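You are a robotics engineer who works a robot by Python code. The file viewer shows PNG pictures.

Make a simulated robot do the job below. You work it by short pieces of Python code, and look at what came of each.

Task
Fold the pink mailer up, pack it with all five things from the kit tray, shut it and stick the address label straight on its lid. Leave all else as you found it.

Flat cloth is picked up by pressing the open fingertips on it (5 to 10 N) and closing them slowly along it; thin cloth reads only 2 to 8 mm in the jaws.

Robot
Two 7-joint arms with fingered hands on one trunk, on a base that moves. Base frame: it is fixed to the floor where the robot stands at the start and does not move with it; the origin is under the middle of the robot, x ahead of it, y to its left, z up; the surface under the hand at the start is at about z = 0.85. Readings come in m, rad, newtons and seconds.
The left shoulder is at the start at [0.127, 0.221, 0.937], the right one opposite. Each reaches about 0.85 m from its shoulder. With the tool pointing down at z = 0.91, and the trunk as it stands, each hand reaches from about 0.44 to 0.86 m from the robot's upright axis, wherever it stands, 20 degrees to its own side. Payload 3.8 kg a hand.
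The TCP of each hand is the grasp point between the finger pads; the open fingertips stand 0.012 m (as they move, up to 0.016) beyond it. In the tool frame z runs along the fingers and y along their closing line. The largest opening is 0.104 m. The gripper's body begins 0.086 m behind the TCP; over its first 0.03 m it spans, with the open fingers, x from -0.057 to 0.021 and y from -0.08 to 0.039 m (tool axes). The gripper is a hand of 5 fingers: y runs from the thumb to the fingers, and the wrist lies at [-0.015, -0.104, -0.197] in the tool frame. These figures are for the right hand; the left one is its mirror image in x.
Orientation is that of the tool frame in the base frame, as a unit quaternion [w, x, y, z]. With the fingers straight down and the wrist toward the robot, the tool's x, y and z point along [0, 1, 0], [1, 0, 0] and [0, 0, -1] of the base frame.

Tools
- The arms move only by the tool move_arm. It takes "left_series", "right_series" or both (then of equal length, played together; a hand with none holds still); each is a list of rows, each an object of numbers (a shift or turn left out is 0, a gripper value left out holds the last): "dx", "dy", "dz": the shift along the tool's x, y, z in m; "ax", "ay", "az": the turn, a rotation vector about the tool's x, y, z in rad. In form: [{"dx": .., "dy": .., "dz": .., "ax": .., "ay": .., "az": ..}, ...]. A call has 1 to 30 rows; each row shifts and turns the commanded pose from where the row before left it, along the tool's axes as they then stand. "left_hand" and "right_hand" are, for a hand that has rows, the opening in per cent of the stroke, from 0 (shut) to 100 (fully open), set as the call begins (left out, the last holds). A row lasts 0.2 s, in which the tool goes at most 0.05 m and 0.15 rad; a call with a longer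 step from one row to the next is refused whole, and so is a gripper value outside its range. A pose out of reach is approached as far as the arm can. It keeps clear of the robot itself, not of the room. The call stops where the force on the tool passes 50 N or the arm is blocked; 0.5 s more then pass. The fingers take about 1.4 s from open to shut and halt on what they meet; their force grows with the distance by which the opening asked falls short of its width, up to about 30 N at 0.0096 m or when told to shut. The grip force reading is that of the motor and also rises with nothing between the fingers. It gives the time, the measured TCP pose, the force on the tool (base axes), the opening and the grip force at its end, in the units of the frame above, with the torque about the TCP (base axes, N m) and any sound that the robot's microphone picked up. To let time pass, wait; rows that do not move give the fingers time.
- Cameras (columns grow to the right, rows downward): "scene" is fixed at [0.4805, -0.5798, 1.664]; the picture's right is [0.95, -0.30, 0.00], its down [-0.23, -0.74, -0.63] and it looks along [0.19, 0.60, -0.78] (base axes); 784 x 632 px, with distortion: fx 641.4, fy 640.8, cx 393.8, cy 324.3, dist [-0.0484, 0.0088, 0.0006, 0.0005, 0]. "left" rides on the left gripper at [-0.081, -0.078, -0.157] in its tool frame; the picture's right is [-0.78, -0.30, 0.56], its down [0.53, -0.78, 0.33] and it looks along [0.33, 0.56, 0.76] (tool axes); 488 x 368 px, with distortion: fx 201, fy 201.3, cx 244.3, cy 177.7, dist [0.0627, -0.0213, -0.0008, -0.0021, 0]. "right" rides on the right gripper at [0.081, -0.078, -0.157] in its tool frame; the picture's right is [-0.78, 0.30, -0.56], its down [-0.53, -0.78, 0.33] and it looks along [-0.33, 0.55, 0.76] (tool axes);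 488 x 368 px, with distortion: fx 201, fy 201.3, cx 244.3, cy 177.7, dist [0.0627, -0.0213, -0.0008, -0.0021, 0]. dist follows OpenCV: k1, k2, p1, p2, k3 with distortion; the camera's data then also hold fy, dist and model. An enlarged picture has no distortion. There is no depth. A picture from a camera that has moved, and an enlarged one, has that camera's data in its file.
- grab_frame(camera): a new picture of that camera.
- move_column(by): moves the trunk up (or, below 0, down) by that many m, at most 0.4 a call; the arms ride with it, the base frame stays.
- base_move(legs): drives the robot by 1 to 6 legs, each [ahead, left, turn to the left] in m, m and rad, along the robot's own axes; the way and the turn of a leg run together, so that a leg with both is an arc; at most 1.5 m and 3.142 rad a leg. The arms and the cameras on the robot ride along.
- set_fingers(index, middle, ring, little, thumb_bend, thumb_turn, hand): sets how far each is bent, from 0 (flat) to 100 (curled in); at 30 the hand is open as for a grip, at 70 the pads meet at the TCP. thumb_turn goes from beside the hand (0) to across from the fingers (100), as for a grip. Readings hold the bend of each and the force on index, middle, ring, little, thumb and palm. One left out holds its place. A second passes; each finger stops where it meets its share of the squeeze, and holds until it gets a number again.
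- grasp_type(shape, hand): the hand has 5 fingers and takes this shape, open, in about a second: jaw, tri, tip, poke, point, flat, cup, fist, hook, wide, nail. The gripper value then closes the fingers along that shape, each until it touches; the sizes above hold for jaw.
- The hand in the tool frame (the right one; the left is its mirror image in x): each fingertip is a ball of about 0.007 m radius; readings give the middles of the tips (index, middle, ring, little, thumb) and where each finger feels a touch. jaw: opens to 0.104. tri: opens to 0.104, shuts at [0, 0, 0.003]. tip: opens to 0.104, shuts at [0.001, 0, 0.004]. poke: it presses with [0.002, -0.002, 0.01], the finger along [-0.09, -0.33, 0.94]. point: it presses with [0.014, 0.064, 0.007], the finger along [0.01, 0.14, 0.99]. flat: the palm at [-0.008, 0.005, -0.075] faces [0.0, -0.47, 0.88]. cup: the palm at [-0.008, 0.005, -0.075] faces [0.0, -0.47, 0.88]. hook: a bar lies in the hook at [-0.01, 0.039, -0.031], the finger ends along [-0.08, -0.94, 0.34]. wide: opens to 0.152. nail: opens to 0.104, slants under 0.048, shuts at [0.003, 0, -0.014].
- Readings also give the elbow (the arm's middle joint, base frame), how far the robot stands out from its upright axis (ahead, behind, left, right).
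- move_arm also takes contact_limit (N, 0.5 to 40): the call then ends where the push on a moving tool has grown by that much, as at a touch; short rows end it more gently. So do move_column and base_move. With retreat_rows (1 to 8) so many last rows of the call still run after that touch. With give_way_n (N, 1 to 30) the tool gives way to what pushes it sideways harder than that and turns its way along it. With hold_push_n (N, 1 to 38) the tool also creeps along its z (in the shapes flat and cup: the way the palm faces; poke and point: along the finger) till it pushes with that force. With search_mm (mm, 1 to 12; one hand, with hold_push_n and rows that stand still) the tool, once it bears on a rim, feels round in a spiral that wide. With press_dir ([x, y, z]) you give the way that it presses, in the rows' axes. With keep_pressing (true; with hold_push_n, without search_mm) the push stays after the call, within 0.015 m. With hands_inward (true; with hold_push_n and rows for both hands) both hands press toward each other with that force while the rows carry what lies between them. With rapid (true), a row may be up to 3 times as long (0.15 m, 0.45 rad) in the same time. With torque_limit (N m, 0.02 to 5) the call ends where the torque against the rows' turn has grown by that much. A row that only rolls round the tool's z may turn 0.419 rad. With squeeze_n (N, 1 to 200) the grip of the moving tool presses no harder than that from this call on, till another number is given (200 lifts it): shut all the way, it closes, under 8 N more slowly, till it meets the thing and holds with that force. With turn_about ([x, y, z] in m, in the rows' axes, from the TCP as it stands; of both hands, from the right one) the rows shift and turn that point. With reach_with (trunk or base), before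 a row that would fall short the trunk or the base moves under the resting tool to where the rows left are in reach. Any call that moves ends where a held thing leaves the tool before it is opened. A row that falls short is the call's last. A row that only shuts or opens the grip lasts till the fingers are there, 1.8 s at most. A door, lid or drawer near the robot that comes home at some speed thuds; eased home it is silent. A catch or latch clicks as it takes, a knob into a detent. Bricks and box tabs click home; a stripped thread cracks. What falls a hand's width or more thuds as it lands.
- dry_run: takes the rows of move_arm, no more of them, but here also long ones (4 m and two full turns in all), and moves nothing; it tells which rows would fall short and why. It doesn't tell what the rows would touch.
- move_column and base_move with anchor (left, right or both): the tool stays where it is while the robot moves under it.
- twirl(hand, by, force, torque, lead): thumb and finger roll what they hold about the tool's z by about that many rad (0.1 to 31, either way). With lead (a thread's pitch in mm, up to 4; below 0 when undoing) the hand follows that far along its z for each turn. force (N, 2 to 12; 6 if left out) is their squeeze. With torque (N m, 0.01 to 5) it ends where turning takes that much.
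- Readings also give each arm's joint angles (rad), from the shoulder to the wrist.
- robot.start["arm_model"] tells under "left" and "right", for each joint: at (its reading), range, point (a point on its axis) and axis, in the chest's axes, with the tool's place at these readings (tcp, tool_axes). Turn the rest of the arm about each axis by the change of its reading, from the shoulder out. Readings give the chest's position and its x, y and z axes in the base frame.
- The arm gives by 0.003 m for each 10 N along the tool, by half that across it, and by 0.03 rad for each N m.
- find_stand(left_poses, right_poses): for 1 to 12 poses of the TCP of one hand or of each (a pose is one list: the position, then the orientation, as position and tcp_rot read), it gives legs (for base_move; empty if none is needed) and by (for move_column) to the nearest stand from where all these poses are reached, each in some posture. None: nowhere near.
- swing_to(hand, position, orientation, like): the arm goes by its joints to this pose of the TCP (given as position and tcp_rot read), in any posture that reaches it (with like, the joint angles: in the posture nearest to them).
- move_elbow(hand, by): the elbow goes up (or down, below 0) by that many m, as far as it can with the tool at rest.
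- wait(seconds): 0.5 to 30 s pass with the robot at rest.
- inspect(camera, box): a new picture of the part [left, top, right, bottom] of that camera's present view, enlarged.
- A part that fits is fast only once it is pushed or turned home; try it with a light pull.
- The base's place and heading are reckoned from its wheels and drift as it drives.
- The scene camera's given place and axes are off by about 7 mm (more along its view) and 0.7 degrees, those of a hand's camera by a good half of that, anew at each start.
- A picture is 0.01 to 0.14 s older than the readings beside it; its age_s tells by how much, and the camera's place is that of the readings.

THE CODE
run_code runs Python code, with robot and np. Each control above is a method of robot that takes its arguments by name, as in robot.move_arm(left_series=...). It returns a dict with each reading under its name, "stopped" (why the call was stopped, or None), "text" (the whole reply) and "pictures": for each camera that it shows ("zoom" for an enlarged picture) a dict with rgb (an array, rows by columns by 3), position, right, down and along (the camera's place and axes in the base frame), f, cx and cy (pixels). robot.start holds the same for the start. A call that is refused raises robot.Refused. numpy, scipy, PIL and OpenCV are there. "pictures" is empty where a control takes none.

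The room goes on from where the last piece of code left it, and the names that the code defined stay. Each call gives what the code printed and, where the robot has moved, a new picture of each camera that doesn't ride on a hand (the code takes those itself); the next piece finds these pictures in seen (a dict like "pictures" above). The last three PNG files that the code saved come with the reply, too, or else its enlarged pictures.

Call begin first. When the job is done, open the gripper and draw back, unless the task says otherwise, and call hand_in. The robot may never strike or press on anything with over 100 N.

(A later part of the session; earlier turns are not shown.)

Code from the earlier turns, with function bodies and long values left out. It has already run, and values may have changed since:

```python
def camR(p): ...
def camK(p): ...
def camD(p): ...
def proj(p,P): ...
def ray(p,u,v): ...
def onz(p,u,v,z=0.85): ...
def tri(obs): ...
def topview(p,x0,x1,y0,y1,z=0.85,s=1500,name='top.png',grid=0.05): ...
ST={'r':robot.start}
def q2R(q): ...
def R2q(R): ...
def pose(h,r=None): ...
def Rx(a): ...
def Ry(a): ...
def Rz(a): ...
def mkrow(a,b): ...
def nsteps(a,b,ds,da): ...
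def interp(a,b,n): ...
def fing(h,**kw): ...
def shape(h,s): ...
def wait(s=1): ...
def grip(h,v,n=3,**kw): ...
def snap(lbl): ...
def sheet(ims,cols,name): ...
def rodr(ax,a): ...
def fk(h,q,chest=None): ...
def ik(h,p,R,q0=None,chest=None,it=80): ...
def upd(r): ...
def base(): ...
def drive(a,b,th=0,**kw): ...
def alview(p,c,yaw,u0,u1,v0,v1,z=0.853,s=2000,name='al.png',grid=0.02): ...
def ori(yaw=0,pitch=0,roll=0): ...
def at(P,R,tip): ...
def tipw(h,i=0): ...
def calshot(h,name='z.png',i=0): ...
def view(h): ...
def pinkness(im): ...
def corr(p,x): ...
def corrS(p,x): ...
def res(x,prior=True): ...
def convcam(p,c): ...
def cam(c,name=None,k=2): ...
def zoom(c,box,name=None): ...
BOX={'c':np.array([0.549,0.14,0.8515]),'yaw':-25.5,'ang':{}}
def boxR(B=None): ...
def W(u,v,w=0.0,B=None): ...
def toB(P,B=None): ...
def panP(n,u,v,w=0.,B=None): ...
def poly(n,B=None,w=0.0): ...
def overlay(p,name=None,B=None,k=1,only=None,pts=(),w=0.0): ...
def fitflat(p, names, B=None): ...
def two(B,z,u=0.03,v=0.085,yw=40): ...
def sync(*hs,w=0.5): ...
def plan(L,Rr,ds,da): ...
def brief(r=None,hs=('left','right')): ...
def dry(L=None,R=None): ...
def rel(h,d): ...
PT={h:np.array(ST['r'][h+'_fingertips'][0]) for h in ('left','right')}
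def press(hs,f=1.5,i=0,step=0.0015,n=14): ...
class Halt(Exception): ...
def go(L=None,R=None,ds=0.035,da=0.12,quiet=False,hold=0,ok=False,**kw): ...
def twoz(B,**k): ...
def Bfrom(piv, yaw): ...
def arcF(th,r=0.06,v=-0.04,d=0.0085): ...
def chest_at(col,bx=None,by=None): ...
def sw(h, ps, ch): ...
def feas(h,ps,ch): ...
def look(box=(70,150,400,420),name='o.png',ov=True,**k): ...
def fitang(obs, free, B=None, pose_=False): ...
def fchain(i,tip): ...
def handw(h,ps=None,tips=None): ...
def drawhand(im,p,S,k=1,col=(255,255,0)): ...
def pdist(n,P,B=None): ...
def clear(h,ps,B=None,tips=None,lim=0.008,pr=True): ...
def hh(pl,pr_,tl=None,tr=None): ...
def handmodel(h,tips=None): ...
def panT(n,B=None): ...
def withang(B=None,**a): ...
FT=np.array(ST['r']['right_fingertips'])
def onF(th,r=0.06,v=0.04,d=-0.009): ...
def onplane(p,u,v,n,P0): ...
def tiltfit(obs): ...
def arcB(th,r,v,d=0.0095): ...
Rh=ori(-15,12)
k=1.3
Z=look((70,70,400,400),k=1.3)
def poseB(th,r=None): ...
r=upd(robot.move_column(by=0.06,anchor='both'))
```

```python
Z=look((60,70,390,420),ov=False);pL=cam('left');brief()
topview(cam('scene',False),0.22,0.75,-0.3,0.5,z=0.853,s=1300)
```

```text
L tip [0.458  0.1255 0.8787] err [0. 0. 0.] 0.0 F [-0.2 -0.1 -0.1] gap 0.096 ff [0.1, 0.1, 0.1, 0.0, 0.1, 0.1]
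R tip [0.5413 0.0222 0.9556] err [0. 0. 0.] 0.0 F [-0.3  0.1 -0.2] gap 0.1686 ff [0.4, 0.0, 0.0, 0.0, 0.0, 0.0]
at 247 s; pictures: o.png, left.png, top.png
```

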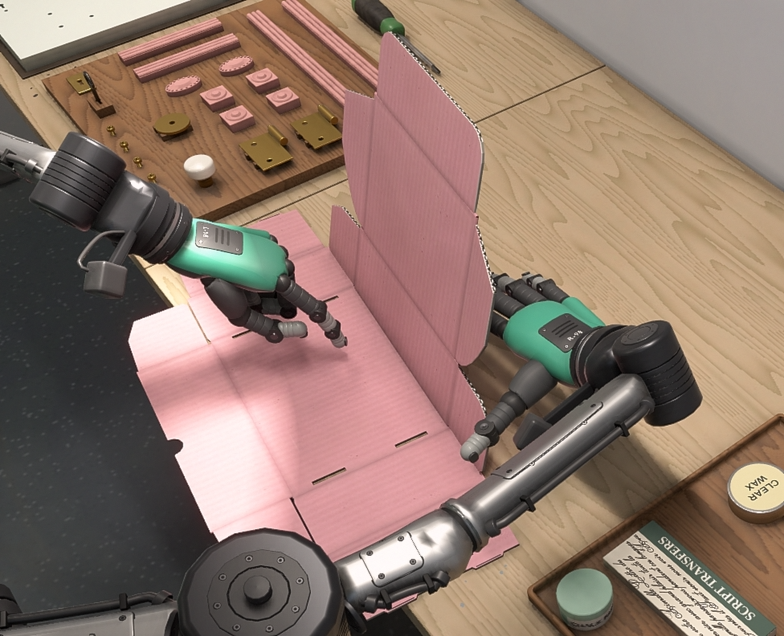

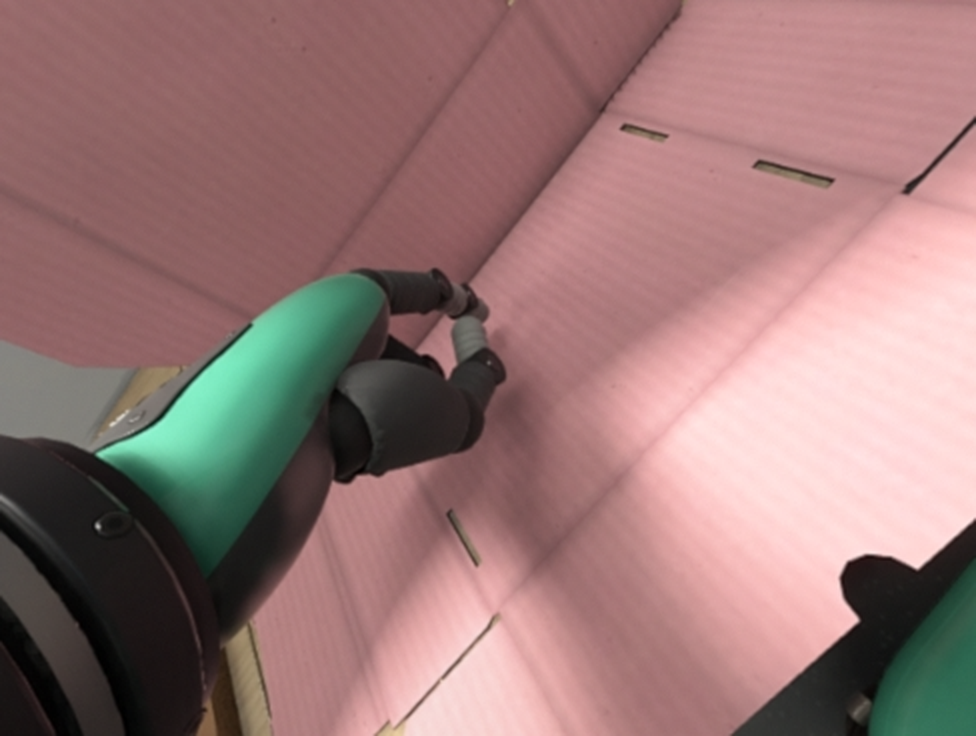

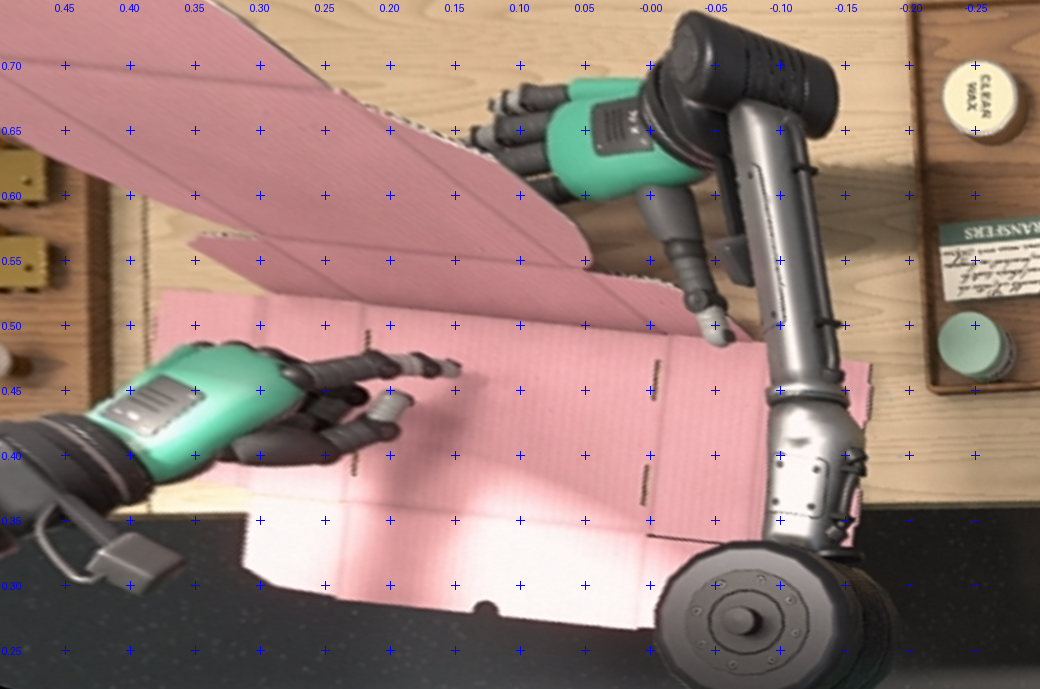

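```python
fitang([(Z,'base',(0.04,-0.1105),(411,439)),(Z,'base',(-0.04,-0.1105),(328,476)),(pL,'base',(-0.04,0.1105),(464/2,538/2)),(pL,'base',(-0.04,-0.1105),(793/2,174/2)),(pL,'base',(0.04,-0.1105),(644/2,132/2))],[],pose_=True)
Rh=ori(-18,12)
hp=at(W(-0.032,0.02,0.011),Rh,PT['left']);print(W(-0.032,0.02))
for t in (130,140): clear('left',hp,withang()|{'ang':dict(B=t-5,lid=12,fR=10)},lim=0.03)
go(L=[at(W(-0.032,0.02,0.03),Rh,PT['left']),hp],ds=0.012,quiet=True)
press(['left'],11,step=0.002)
for a,b in ((72,90),(90,110),(110,125)):
    go(R=[poseB(x) for x in np.linspace(a,b,4)[1:]],ds=0.01,hold=1)
Z=look((60,90,390,420),ov=False);brief(hs=['left'])
```

```text
{} [ 0.4276  0.109  -5.6766] res [-1.3  1.4  0.9  0.8  3.1 -2.4 -1.7  1.7  0.1  2.3]
[0.3977 0.1321 0.8515]
l ['base:ix3 2', 'F:md1 14', 'table:ix3 5']
l ['base:ix3 2', 'F:md1 14', 'lid:palm 12', 'tuck:wrist 2', 'fL:palm 16', 'table:ix3 5']
L tip [0.399  0.1338 0.8582] err [-0.4  1.7  6.7] 0.035 F [-2.1  2.8 11.7] gap 0.0 ff [12.0, 0.0, 0.0, 0.0, 0.0, 0.1]
R tip [0.5053 0.0166 0.9537] err [ 0.2  1.2 -0.3] 0.004 F [ 1.2 -1.1  0.7] gap 0.1692 ff [1.1, 0.0, 0.1, 0.0, 0.0, 0.1]
R tip [0.4702 0.0204 0.9497] err [-1.   0.8  1.5] 0.007 F [1.5 0.9 0.9] gap 0.1695 ff [1.7, 0.1, 0.1, 0.0, 0.1, 0.0]
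R tip [0.4479 0.0236 0.9394] err [1.1 1.4 1.7] 0.008 F [1.9 0.4 0.3] gap 0.1696 ff [2.1, 0.0, 0.0, 0.0, 0.1, 0.0]
L tip [0.3969 0.1319 0.8571] err [-0.4 -0.5  6.4] 0.037 F [ 1.4  0.4 12.2] gap 0.0961 ff [12.5, 0.1, 0.0, 0.0, 0.1, 0.0]
at 257 s; pictures: scene, o.png
```

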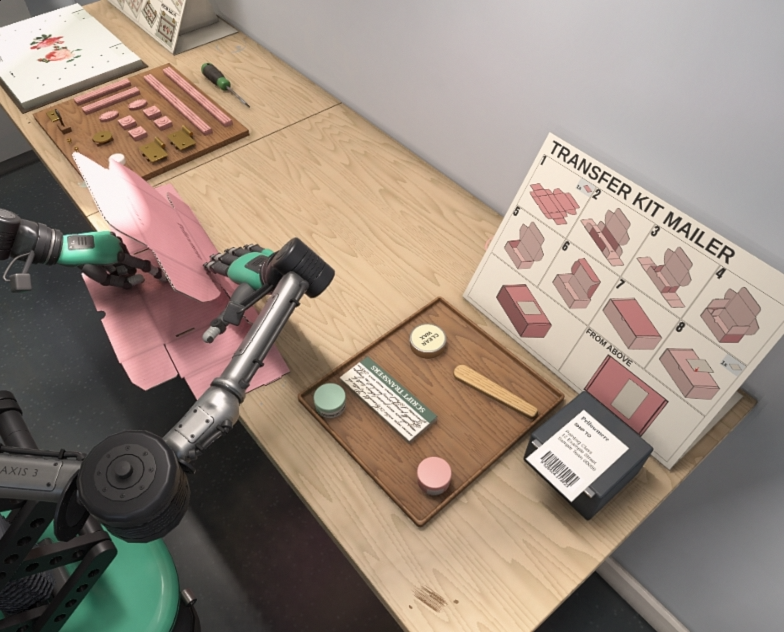

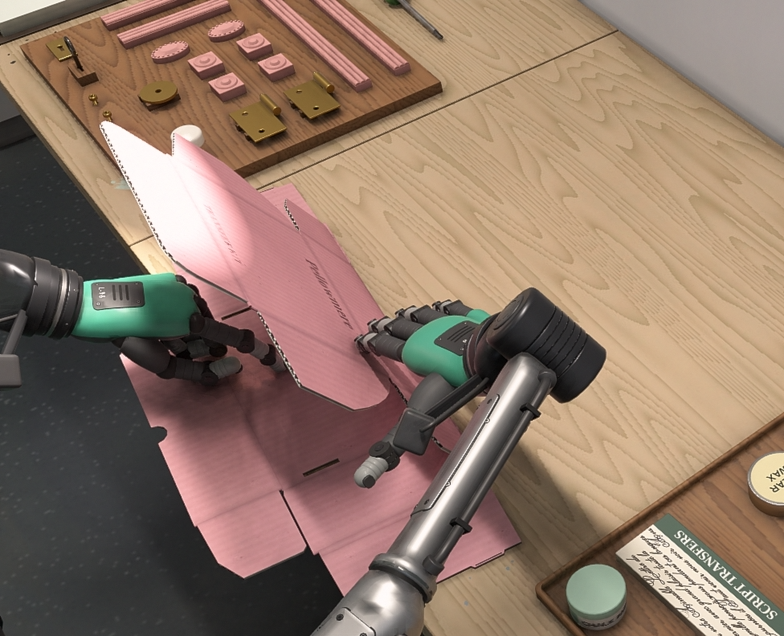

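```python
fitang([(Z,'lid',(0.2985,-0.106),(248,305)),(Z,'fL',(0.269,0.171),(175,135)),(Z,'B',(0.1505,0.114),(299,230)),(Z,'eBL',(0.133,0.186),(286,201))],['B','lid'])
go(R=[poseB(x) for x in (129,133,136)],ds=0.006,hold=2);brief(hs=['left'])
Za=look((60,90,390,420),ov=False,name='o1.png')
go(R=[poseB(x) for x in (125,110,95,85,76)],ds=0.012,hold=2)
BOX['ang'].update(B=85,lid=0)
Z=look((60,70,390,420))
```

```text
{'B': np.float64(118.4), 'lid': np.float64(6.2)} [] res [ 6.6  3.2 -1.9  2.1 -0.1  0.5 -1.4 -1.8]
R tip [0.4312 0.0239 0.9302] err [-1.4  0.2  0.8] 0.007 F [2.7 1.5 0.8] gap 0.1703 ff [2.4, 0.0, 0.1, 0.0, 0.0, 0.0]
L tip [0.3983 0.132  0.8581] err [-0.6 -0.2  6.6] 0.037 F [ 1.1  0.6 13.9] gap 0.0 ff [12.7, 0.0, 0.0, 0.0, 0.0, 0.1]
R tip [0.5274 0.0121 0.9599] err [-2.2 -1.   2.3] 0.006 F [-0.1 -0.4  0.4] gap 0.1686 ff [0.1, 0.0, 0.0, 0.0, 0.0, 0.0]
at 261 s; pictures: scene, o1.png, o.png
```

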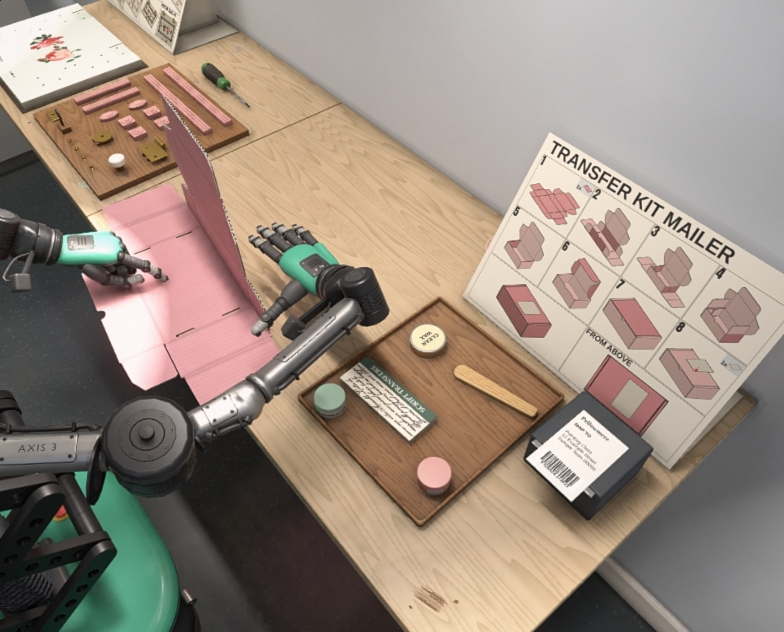

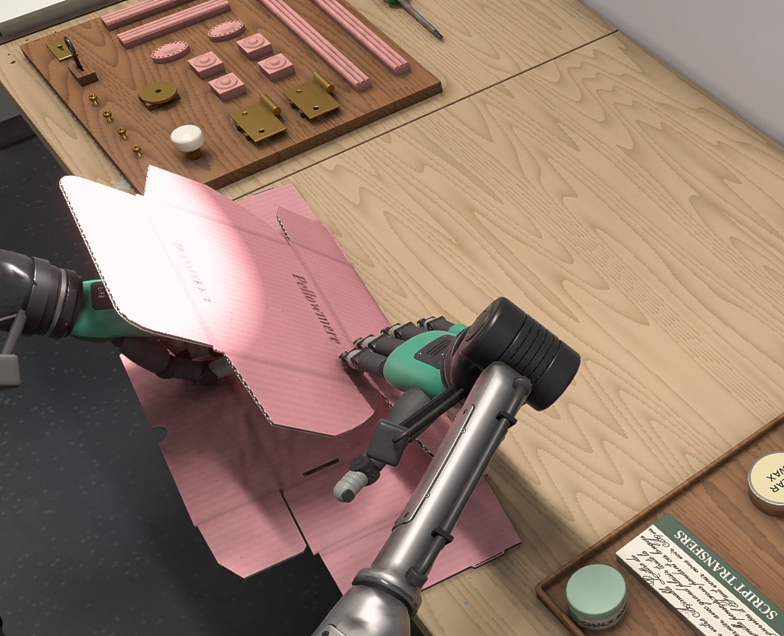

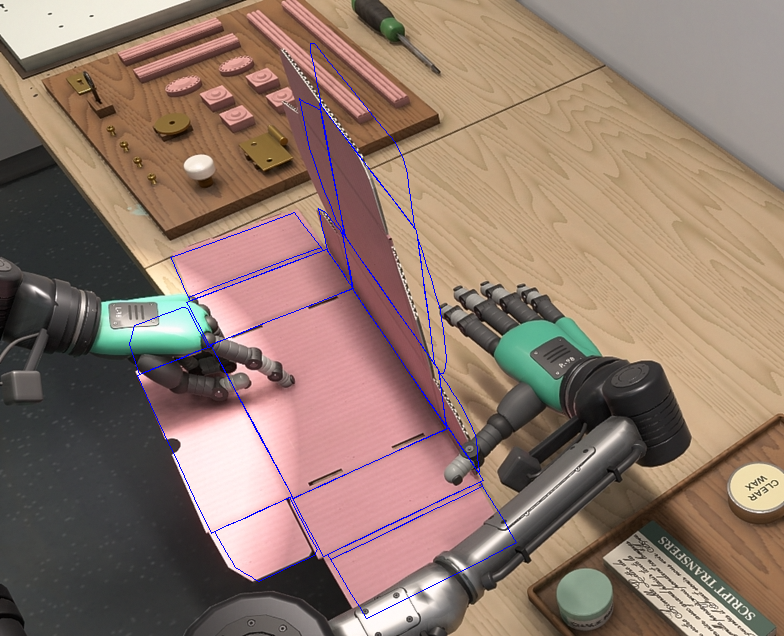

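```python
Z2=zoom('scene',(150,150,300,350),'o1.png')
fitang([(Z,'base',(0.04,-0.1105),(408,440)),(Z,'base',(-0.04,-0.1105),(325,477)),(Z,'base',(0.04,0.1105),(322,302))],[],pose_=True)
fitang([(Z,'lid',(0.2985,-0.106),(390,239)),(Z,'fL',(0.269,0.171),(284,102)),(Z,'eBL',(0.133,0.186),(318,209))],['B','lid'])
overlay(Z2,'o.png',k=1.5); overlay(cam('right',False),'o2.png',k=2)
```

```text
{} [ 0.4273  0.1113 -6.4244] res [-1.   0.1  0.7 -1.2  0.4  1.6]
{'B': np.float64(87.3), 'lid': np.float64(4.4)} [] res [ 0.4  0.  -0.3  0.7 -0.2 -0.8]
at 261 s; pictures: o1.png, o.png, o2.png
```

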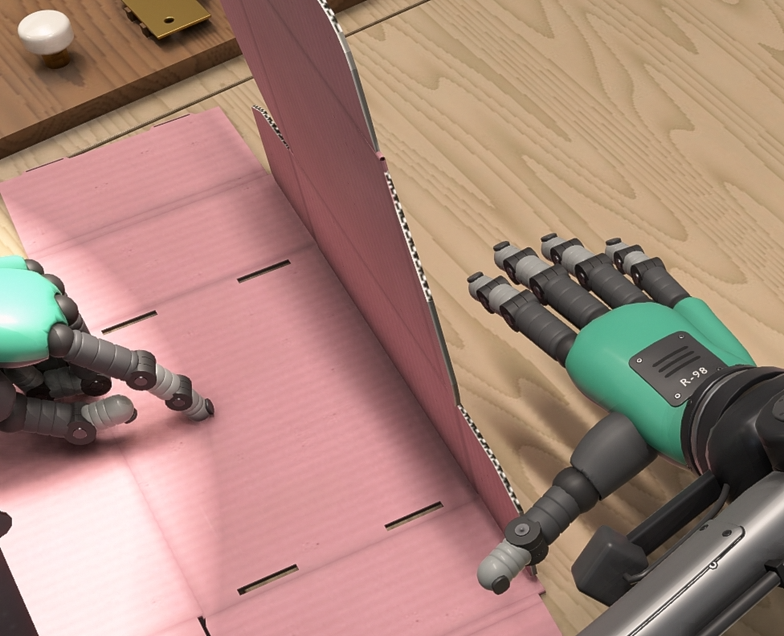

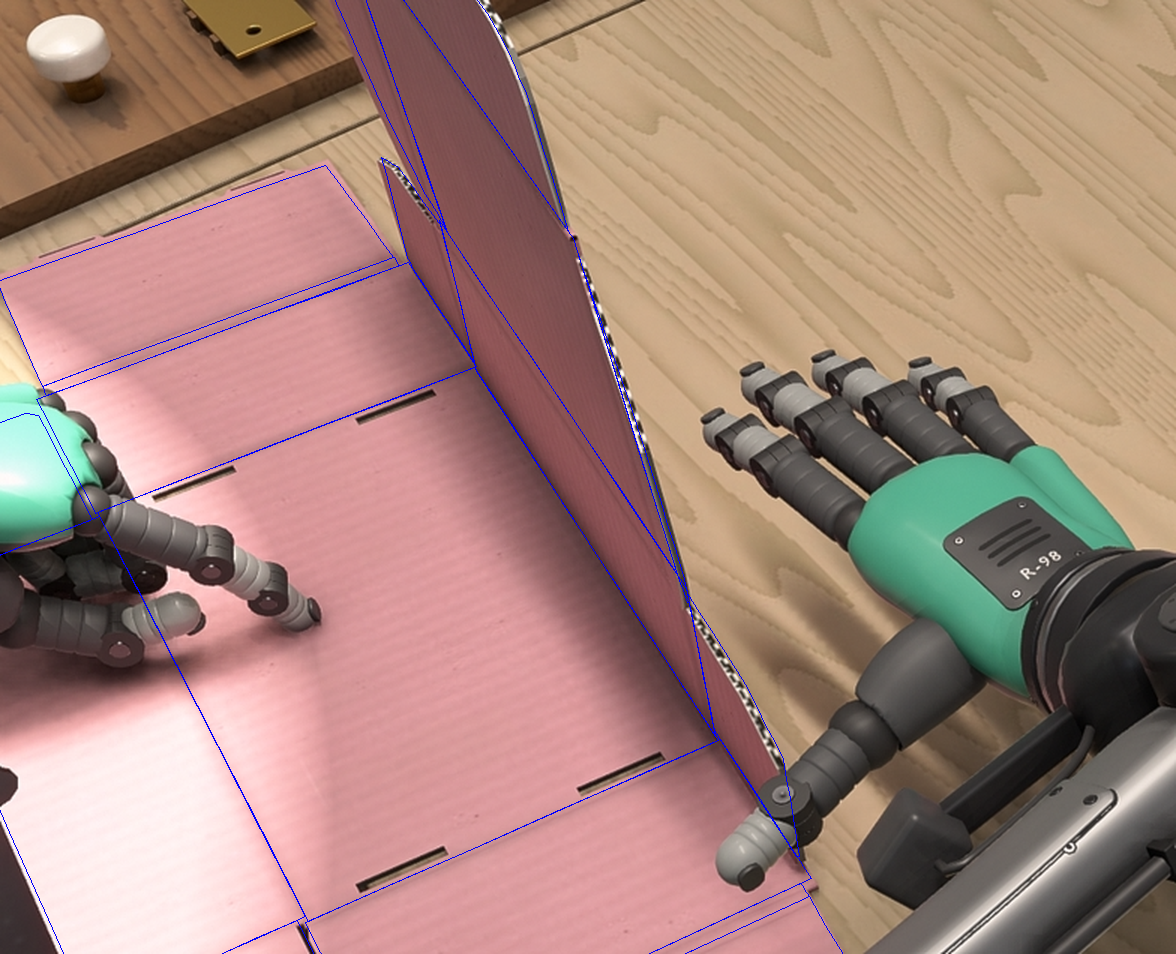

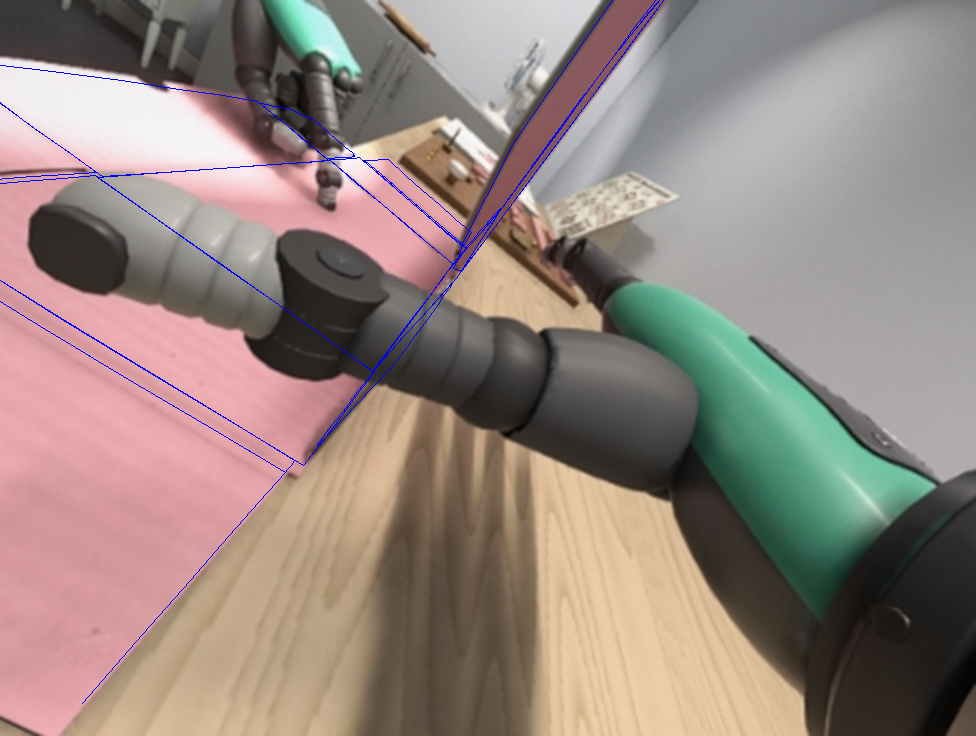

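```python
go(R=[rel('right',[0,-0.13,0.03]),at([0.44,-0.14,1.03],ori(60,20),FT[0])],quiet=True)
go(L=rel('left',[0,0,0.04]),ds=0.012,quiet=True)
shape('right','flat')
for yw,pt,rl in [(-85,0,0),(-80,-10,0),(-85,-15,0),(-75,-15,0),(-85,-15,10),(-85,-15,-10)]:
    for u in (0.0,0.01):
        hp=at(W(u,0.06,0.007),ori(yw+BOX['yaw'],pt,rl),PT['left']); print(yw,pt,rl,u,end=' '); clear('left',hp,withang(F=135),lim=0.015)
```

```text
L tip [0.396  0.1339 0.8669] err [ -0.1   1.5 -20.6] 0.004 F [ 1.1 -0.2  0.8] gap 0.0959 ff [0.1, 0.1, 0.0, 0.1, 0.0, 0.0]
  >> left hand out of reach, approached as far as the arm can: row 3 (row 3: joint 4 at its end (1 is at the shoulder); short by 0.011 m and 0.0 rad)
Traceback (most recent call last):
  File "code54", line 2, in <module>
    go(L=rel('left',[0,0,0.04]),ds=0.012,quiet=True)
    ~~^^^^^^^^^^^^^^^^^^^^^^^^^^^^^^^^^^^^^^^^^^^^^^
  File "code24", line 14, in go
    if not ok: raise Halt(r['stopped'] or 'short')
               ^^^^^^^^^^^^^^^^^^^^^^^^^^^^^^^^^^^
Halt: short
at 266 s; pictures: scene
```

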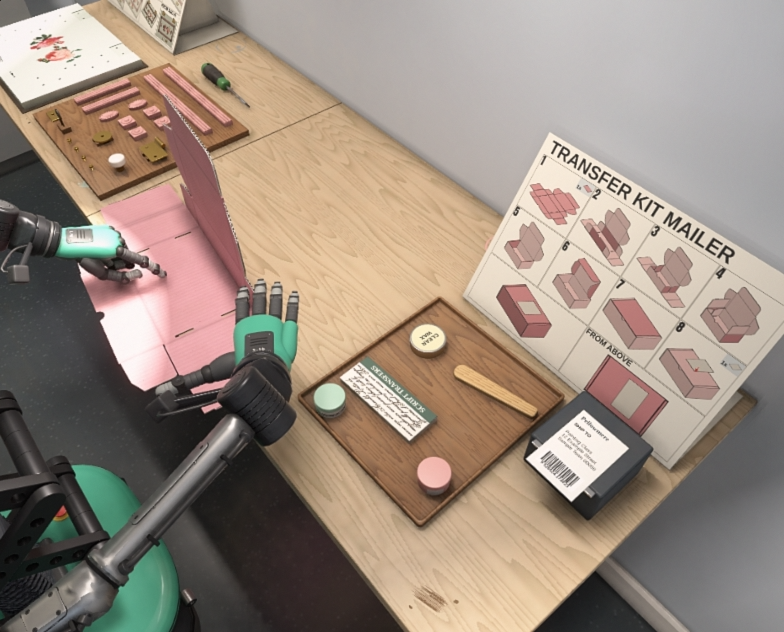

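```python
def column(by):
    r=upd(robot.move_column(by=by,anchor='both')); print('col',r['stopped'],r['chest position'],r['trunk travel left (down, up)']); sync()
column(0.17)
go(L=rel('left',[0,0,0.03]),ds=0.012,quiet=True)
shape('right','flat')
for yw,pt,rl in [(-85,0,0),(-80,-10,0),(-85,-15,0),(-75,-15,0),(-85,-15,10),(-85,-15,-10)]:
    for u in (0.0,0.01):
        hp=at(W(u,0.06,0.007),ori(yw+BOX['yaw'],pt,rl),PT['left']); print(yw,pt,rl,u,sw('left',[hp],(ST['r']['chest position'],ST['r']['chest axes'].T)),end=' '); clear('left',hp,withang(F=135),lim=0.015)
```

```text
col None [-0.0983  0.0878  1.2727] [-0.346, 0.11]
-85 0 0 0.0 [0.5716] l ['base:ix3 -2', 'F:th2 0', 'B:palm 13', 'lid:palm 7', 'eFL:th2 -7', 'eBL:lt1 12', 'fL:palm 7', 'table:ix3 1']
-85 0 0 0.01 [0.5807] l ['base:ix3 -2', 'F:th2 6', 'B:lt1 4', 'lid:palm -3', 'eFL:th2 3', 'eBL:lt1 2', 'fL:palm -3', 'table:ix3 1']
-80 -10 0 0.0 [0.5501] l ['base:ix3 -2', 'F:th2 -10', 'lid:palm 8', 'eFL:th2 -7', 'fL:palm 9', 'table:ix3 1']
-80 -10 0 0.01 [0.5595] l ['base:ix3 -2', 'F:th2 -1', 'B:lt1 7', 'lid:palm -2', 'eFL:th2 1', 'eBL:lt1 7', 'fL:palm -0', 'table:ix3 1']
-85 -15 0 0.0 [0.5576] l ['base:ix3 -2', 'F:th2 -6', 'B:lt1 12', 'lid:palm 4', 'eFL:th2 -1', 'eBL:lt1 14', 'fL:palm 7', 'table:ix3 1']
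-85 -15 0 0.01 [0.5671] l ['base:ix3 -2', 'F:th2 3', 'B:lt1 2', 'lid:palm -6', 'eFL:th2 7', 'eBL:lt1 5', 'fL:palm -3', 'table:ix3 1']
-75 -15 0 0.0 [0.5391] l ['base:ix3 -2', 'F:th2 -7', 'lid:palm 10', 'eFL:th2 -0', 'fL:palm 12', 'table:ix3 1']
-75 -15 0 0.01 [0.5485] l ['base:ix3 -2', 'F:th2 -4', 'B:lt1 11', 'lid:palm -0', 'eFL:th2 2', 'eBL:lt1 11', 'fL:palm 3', 'table:ix3 1']
-85 -15 10 0.0 [0.5243] l ['base:ix3 -2', 'F:th2 -11', 'eFL:th2 -5', 'table:ix3 1']
-85 -15 10 0.01 [0.5337] l ['base:ix3 -2', 'F:th2 -3', 'B:lt1 13', 'lid:palm 10', 'eFL:th2 1', 'eBL:lt1 13', 'fL:lt1 13', 'table:ix3 1']
-85 -15 -10 0.0 [0.592] l ['base:ix3 -2', 'F:th2 0', 'B:lt1 -0', 'lid:palm -9', 'eFL:th2 4', 'eBL:lt1 3', 'fL:wrist -19', 'table:ix3 1']
-85 -15 -10 0.01 [0.6015] l ['base:ix3 -2', 'F:th2 10', 'B:lt1 -10', 'lid:palm -18', 'eFL:th2 13', 'eBL:lt1 -5', 'fL:wrist -28', 'table:ix3 1']
at 271 s; pictures: scene
```

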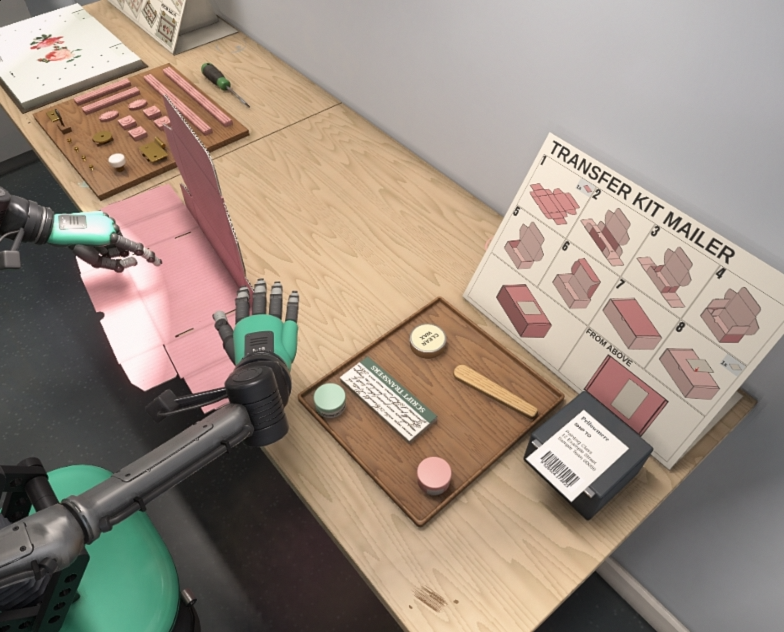

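```python
go(L=[at(W(-0.03,0.06,0.07),ori(-45,5),PT['left']),at(W(-0.012,0.06,0.06),ori(-82+BOX['yaw'],-10),PT['left'])],quiet=True)
fing('left',thumb_bend=100,thumb_turn=100);sync(w=1.5);print(ST['r']['left_fingertips'],ST['r']['left_bend'])
PT['left']=np.array(ST['r']['left_fingertips'][0])
Rh=ori(-82+BOX['yaw'],-10);hp=at(W(0.002,0.06,0.011),Rh,PT['left']);clear('left',hp,withang(F=135),lim=0.02)
FT=np.array(ST['r']['right_fingertips'])
Rf=ori(30,28)
way=[at(W(-0.19,-0.12,0.14),Rf,FT[2]),at(W(-0.185,-0.04,0.06),Rf,FT[2]),at(W(-0.18,-0.02,-0.03),Rf,FT[2]),at(W(-0.138,0.0,-0.03),Rf,FT[2])]
dry(R=way+[at(arcF(t,0.062,0.0),Rf,FT[2]) for t in (0,30,60,90,135)])
Z=look((0,70,390,420),ov=False)
```

```text
[[-0.0133, 0.0626, 0.0002], [0.01, -0.007, -0.0571], [0.0249, -0.0101, -0.0617], [0.0372, -0.0097, -0.0675], [-0.0114, 0.0365, -0.0344]] [28.0, 100.0, 100.0, 100.0, 100.0, 93.0]
l ['base:ix3 3', 'F:th2 -2', 'B:lt1 14', 'lid:palm 6', 'eFL:th2 4', 'eBL:lt1 15', 'fL:palm 7', 'table:ix3 6']
right hand would fall short: row 1, 2, 3 (row 1: joint 4 at its end (1 is at the shoulder); short by 0.088 m and 0.122 rad; another posture of the arm reaches the last pose; with reach_with the robot looks for a place from which the rows are in reach)
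right fingertips at the last pose, as now bent (base frame): [[0.281, 0.279, 0.904], [0.306, 0.273, 0.903], [0.317, 0.252, 0.903], [0.319, 0.219, 0.905], [0.231, 0.261, 0.905]]
at 277 s; pictures: scene, o.png
```

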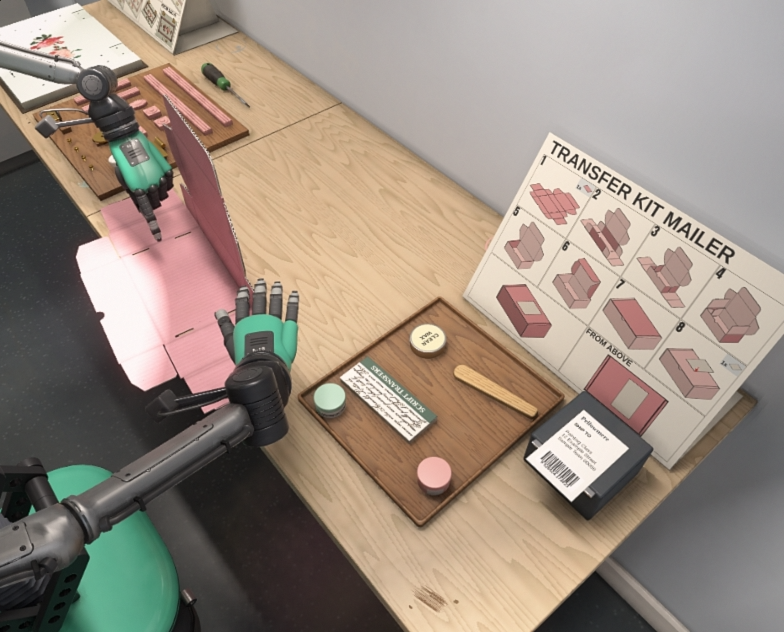

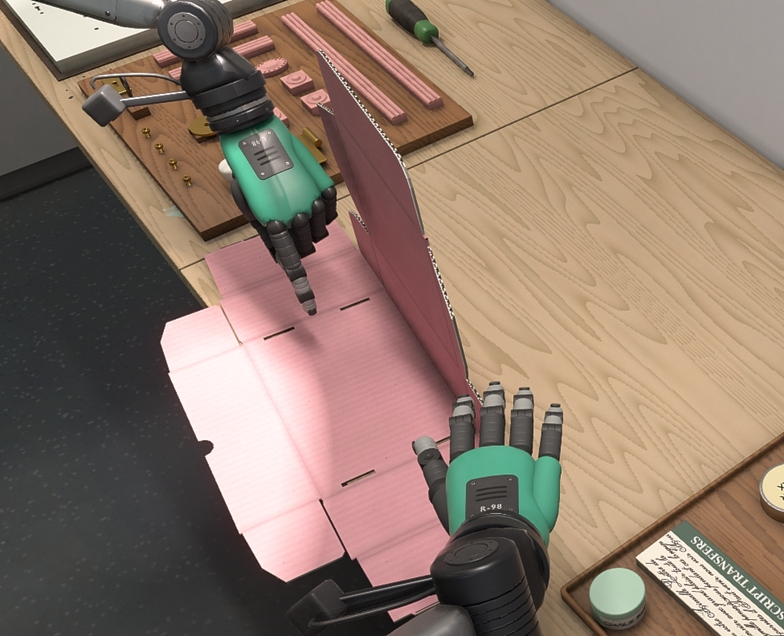

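```python
way=[at([0.33,-0.18,0.97],ori(55,28),FT[2]),at([0.27,-0.18,0.92],ori(55,28),FT[2]),at([0.27,-0.17,0.815],ori(50,28),FT[2]),at(W(-0.16,-0.08,-0.036),ori(40,28),FT[2]),at(W(-0.138,0.0,-0.03),Rf,FT[2])]
r=dry(R=way+[at(arcF(t,0.062,0.0),Rf,FT[2]) for t in (0,30,60,90,135)])
if 'every row' in r['text']:
    go(R=way,ds=0.025)
    go(L=[at(W(0.002,0.06,0.04),Rh,PT['left']),hp],ds=0.012,quiet=True)
    press(['left'],12,step=0.002)
    Z=look((0,70,390,450))
```

```text
right hand would fall short: row 5 (row 5: the arm would meet the robot's body; short by 0.034 m and 0.07 rad; another posture of the arm reaches the last pose; with reach_with the robot looks for a place from which the rows are in reach)
right fingertips at the last pose, as now bent (base frame): [[0.281, 0.279, 0.904], [0.306, 0.273, 0.903], [0.317, 0.252, 0.903], [0.319, 0.219, 0.905], [0.231, 0.261, 0.905]]
at 277 s; pictures: scene
```

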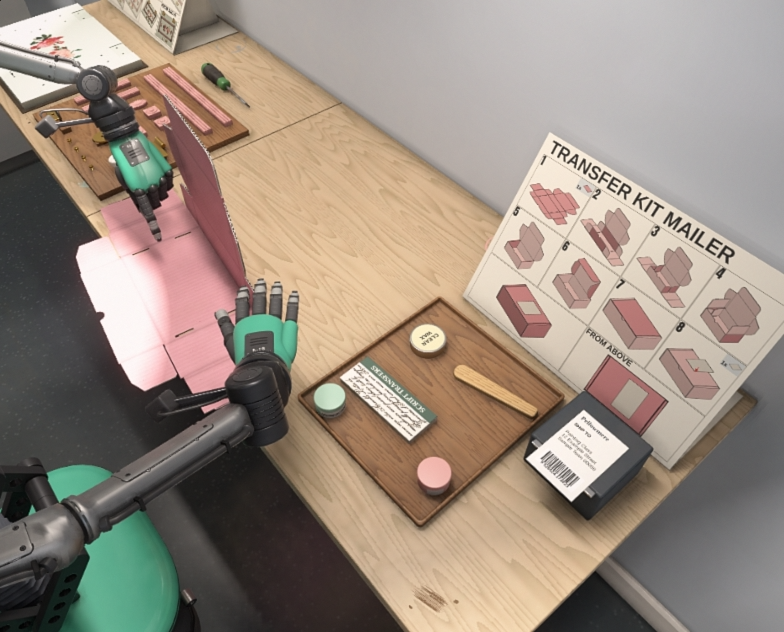

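```python
Rf=ori(41,28);vF=-0.015
way=[at([0.33,-0.18,0.97],ori(55,28),FT[2]),at([0.27,-0.18,0.92],ori(55,28),FT[2]),at([0.27,-0.17,0.815],ori(50,28),FT[2]),at(W(-0.155,-0.08,-0.036),ori(45,28),FT[2]),at(W(-0.138,vF,-0.03),Rf,FT[2])]
r=dry(R=way+[at(arcF(t,0.062,vF),Rf,FT[2]) for t in (0,30,60,90,135)])
hp=at(W(0.002,0.045,0.011),Rh,PT['left'])
print(hh(hp,at(arcF(135,0.062,vF),Rf,FT[2])))
if 'every row' in r['text']:
    go(R=way,ds=0.025)
    go(L=[at(W(0.002,0.045,0.04),Rh,PT['left']),hp],ds=0.012,quiet=True)
    press(['left'],12,step=0.002)
    Z=look((0,70,390,450))
```

```text
every row is in reach
right fingertips at the last pose, as now bent (base frame): [[0.281, 0.257, 0.904], [0.306, 0.256, 0.903], [0.321, 0.237, 0.903], [0.329, 0.205, 0.905], [0.235, 0.23, 0.905]]
(0.047, 'ix2', 'md3')
R tip [0.2575 0.1449 0.8202] err [-0.6 -0.2 -1.2] 0.008 F [-1.4 -0.2 -0.8] gap 0.0961 ff [0.0, 0.1, 0.0, 0.0, 0.0, 0.0]
L tip [0.4329 0.1538 0.8589] err [-0.9 -1.6  6.3] 0.033 F [-0.5  4.2 14.3] gap 0.0278 ff [14.7, 0.0, 0.0, 0.1, 0.0, 0.0]
at 290 s; pictures: scene, o.png
```

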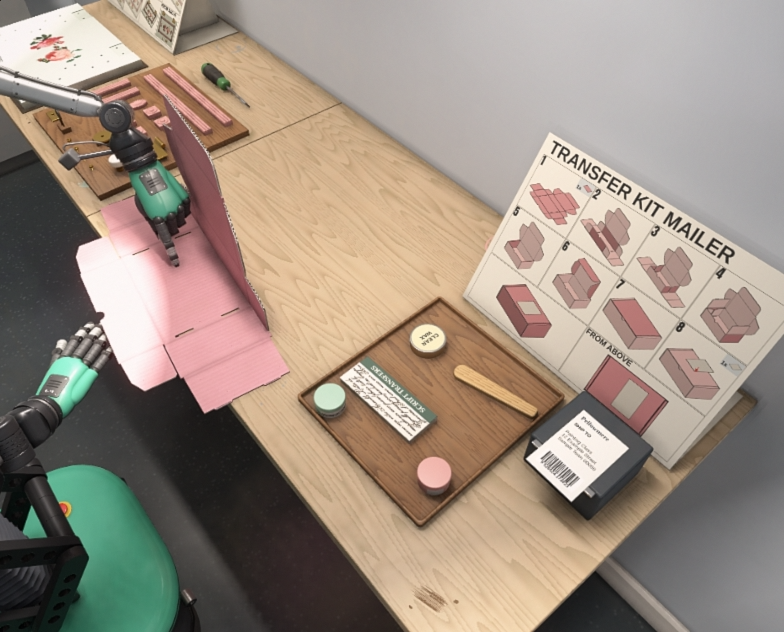

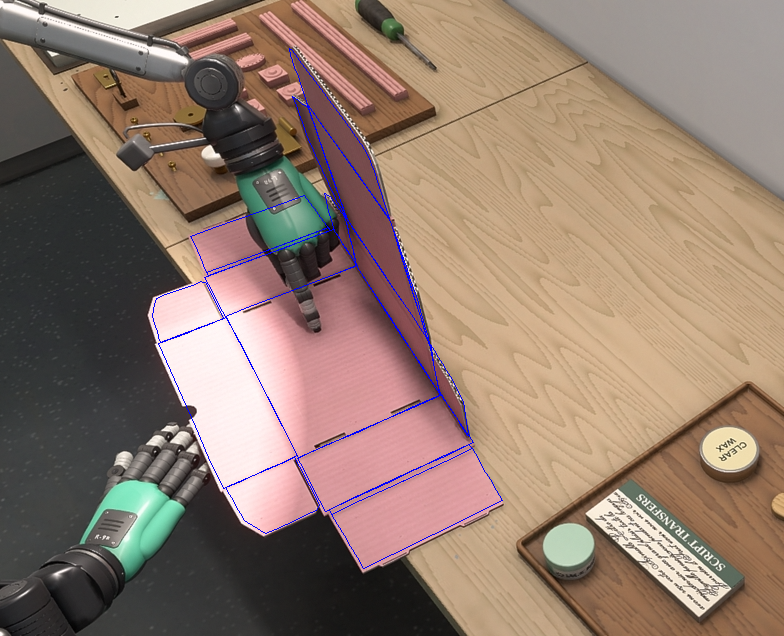

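```python
def poseF(t): return at(arcF(t,0.057,vF),ori(41,np.interp(t,[0,60,100,140],[28,28,18,5])),FT[2])
t0=-15
for t in (10,35,60,85,105,120):
    go(R=[poseF(x) for x in np.linspace(t0,t,4)[1:]],ds=0.008,quiet=True,hold=1); t0=t
    print(t,ST['r']['right_wrist_force'],ST['r']['right_finger forces'],ST['r']['left_wrist_force'])
BOX['ang']['F']=118
Z=look((70,130,330,430));cam('left');
```

```text
10 [ 0.5 -0.6 -1.8] [0.1, 0.0, 0.5, 1.3, 0.0, 0.0] [-1.1  4.1 15.7]
35 [-0.9 -1.  -4.9] [0.1, 0.5, 0.0, 4.3, 0.1, 0.0] [-0.7  2.6 14.7]
60 [-2.3 -0.6 -3.6] [0.0, 0.0, 0.0, 4.5, 0.0, 0.1] [ 2.4  0.6 11.2]
85 [-2.8 -0.1 -1.7] [0.0, 0.1, 1.9, 1.8, 0.0, 0.0] [ 3.   1.  11.3]
105 [-2.9 -0.7  0.4] [0.1, 0.1, 0.2, 2.5, 0.0, 0.0] [ 3.   1.7 13. ]
120 [-1.3  0.7  5.7] [0.0, 0.0, 6.1, 0.1, 0.1, 0.1] [ 3.1  1.2 11.4]
at 300 s; pictures: scene, o.png, left.png
```

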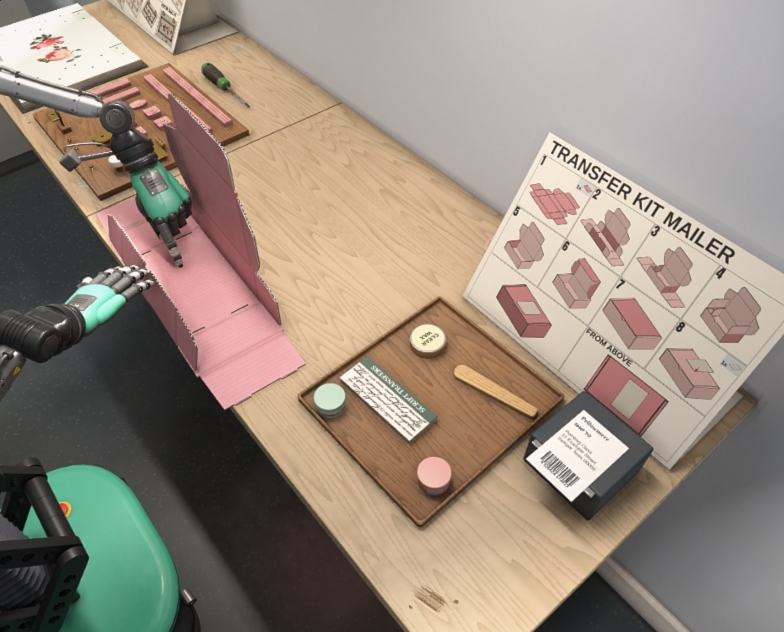

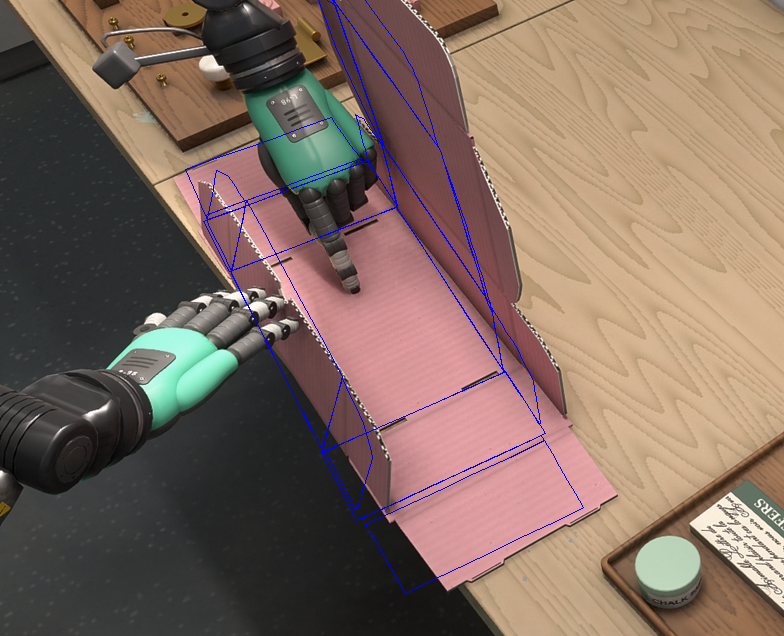

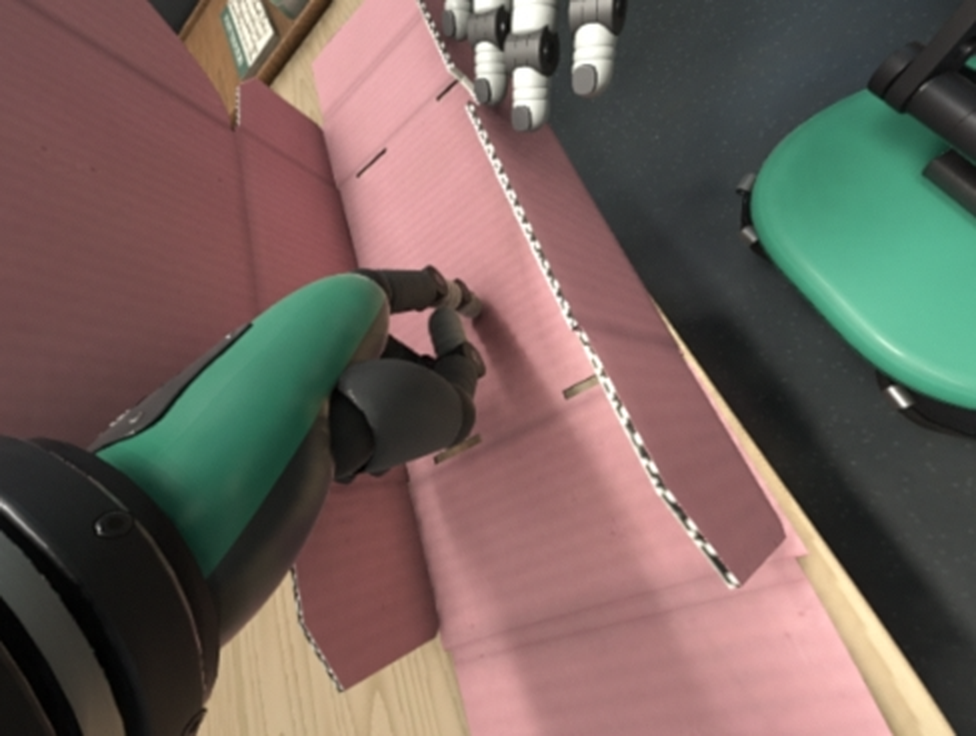

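```python
go(R=[rel('right',[-0.012,0,0.006]),rel('right',[-0.04,0,0.008]),rel('right',[-0.075,0,0.0])],ds=0.01)
Z=look((70,130,330,430),ov=False);pL=cam('left');
```

```text
R tip [0.2635 0.1363 0.9086] err [-1.9  0.4  2.8] 0.002 F [-0.3 -0.1 -0.6] gap 0.0961 ff [0.0, 0.0, 0.0, 0.0, 0.0, 0.0]
at 302 s; pictures: scene, o.png, left.png
```

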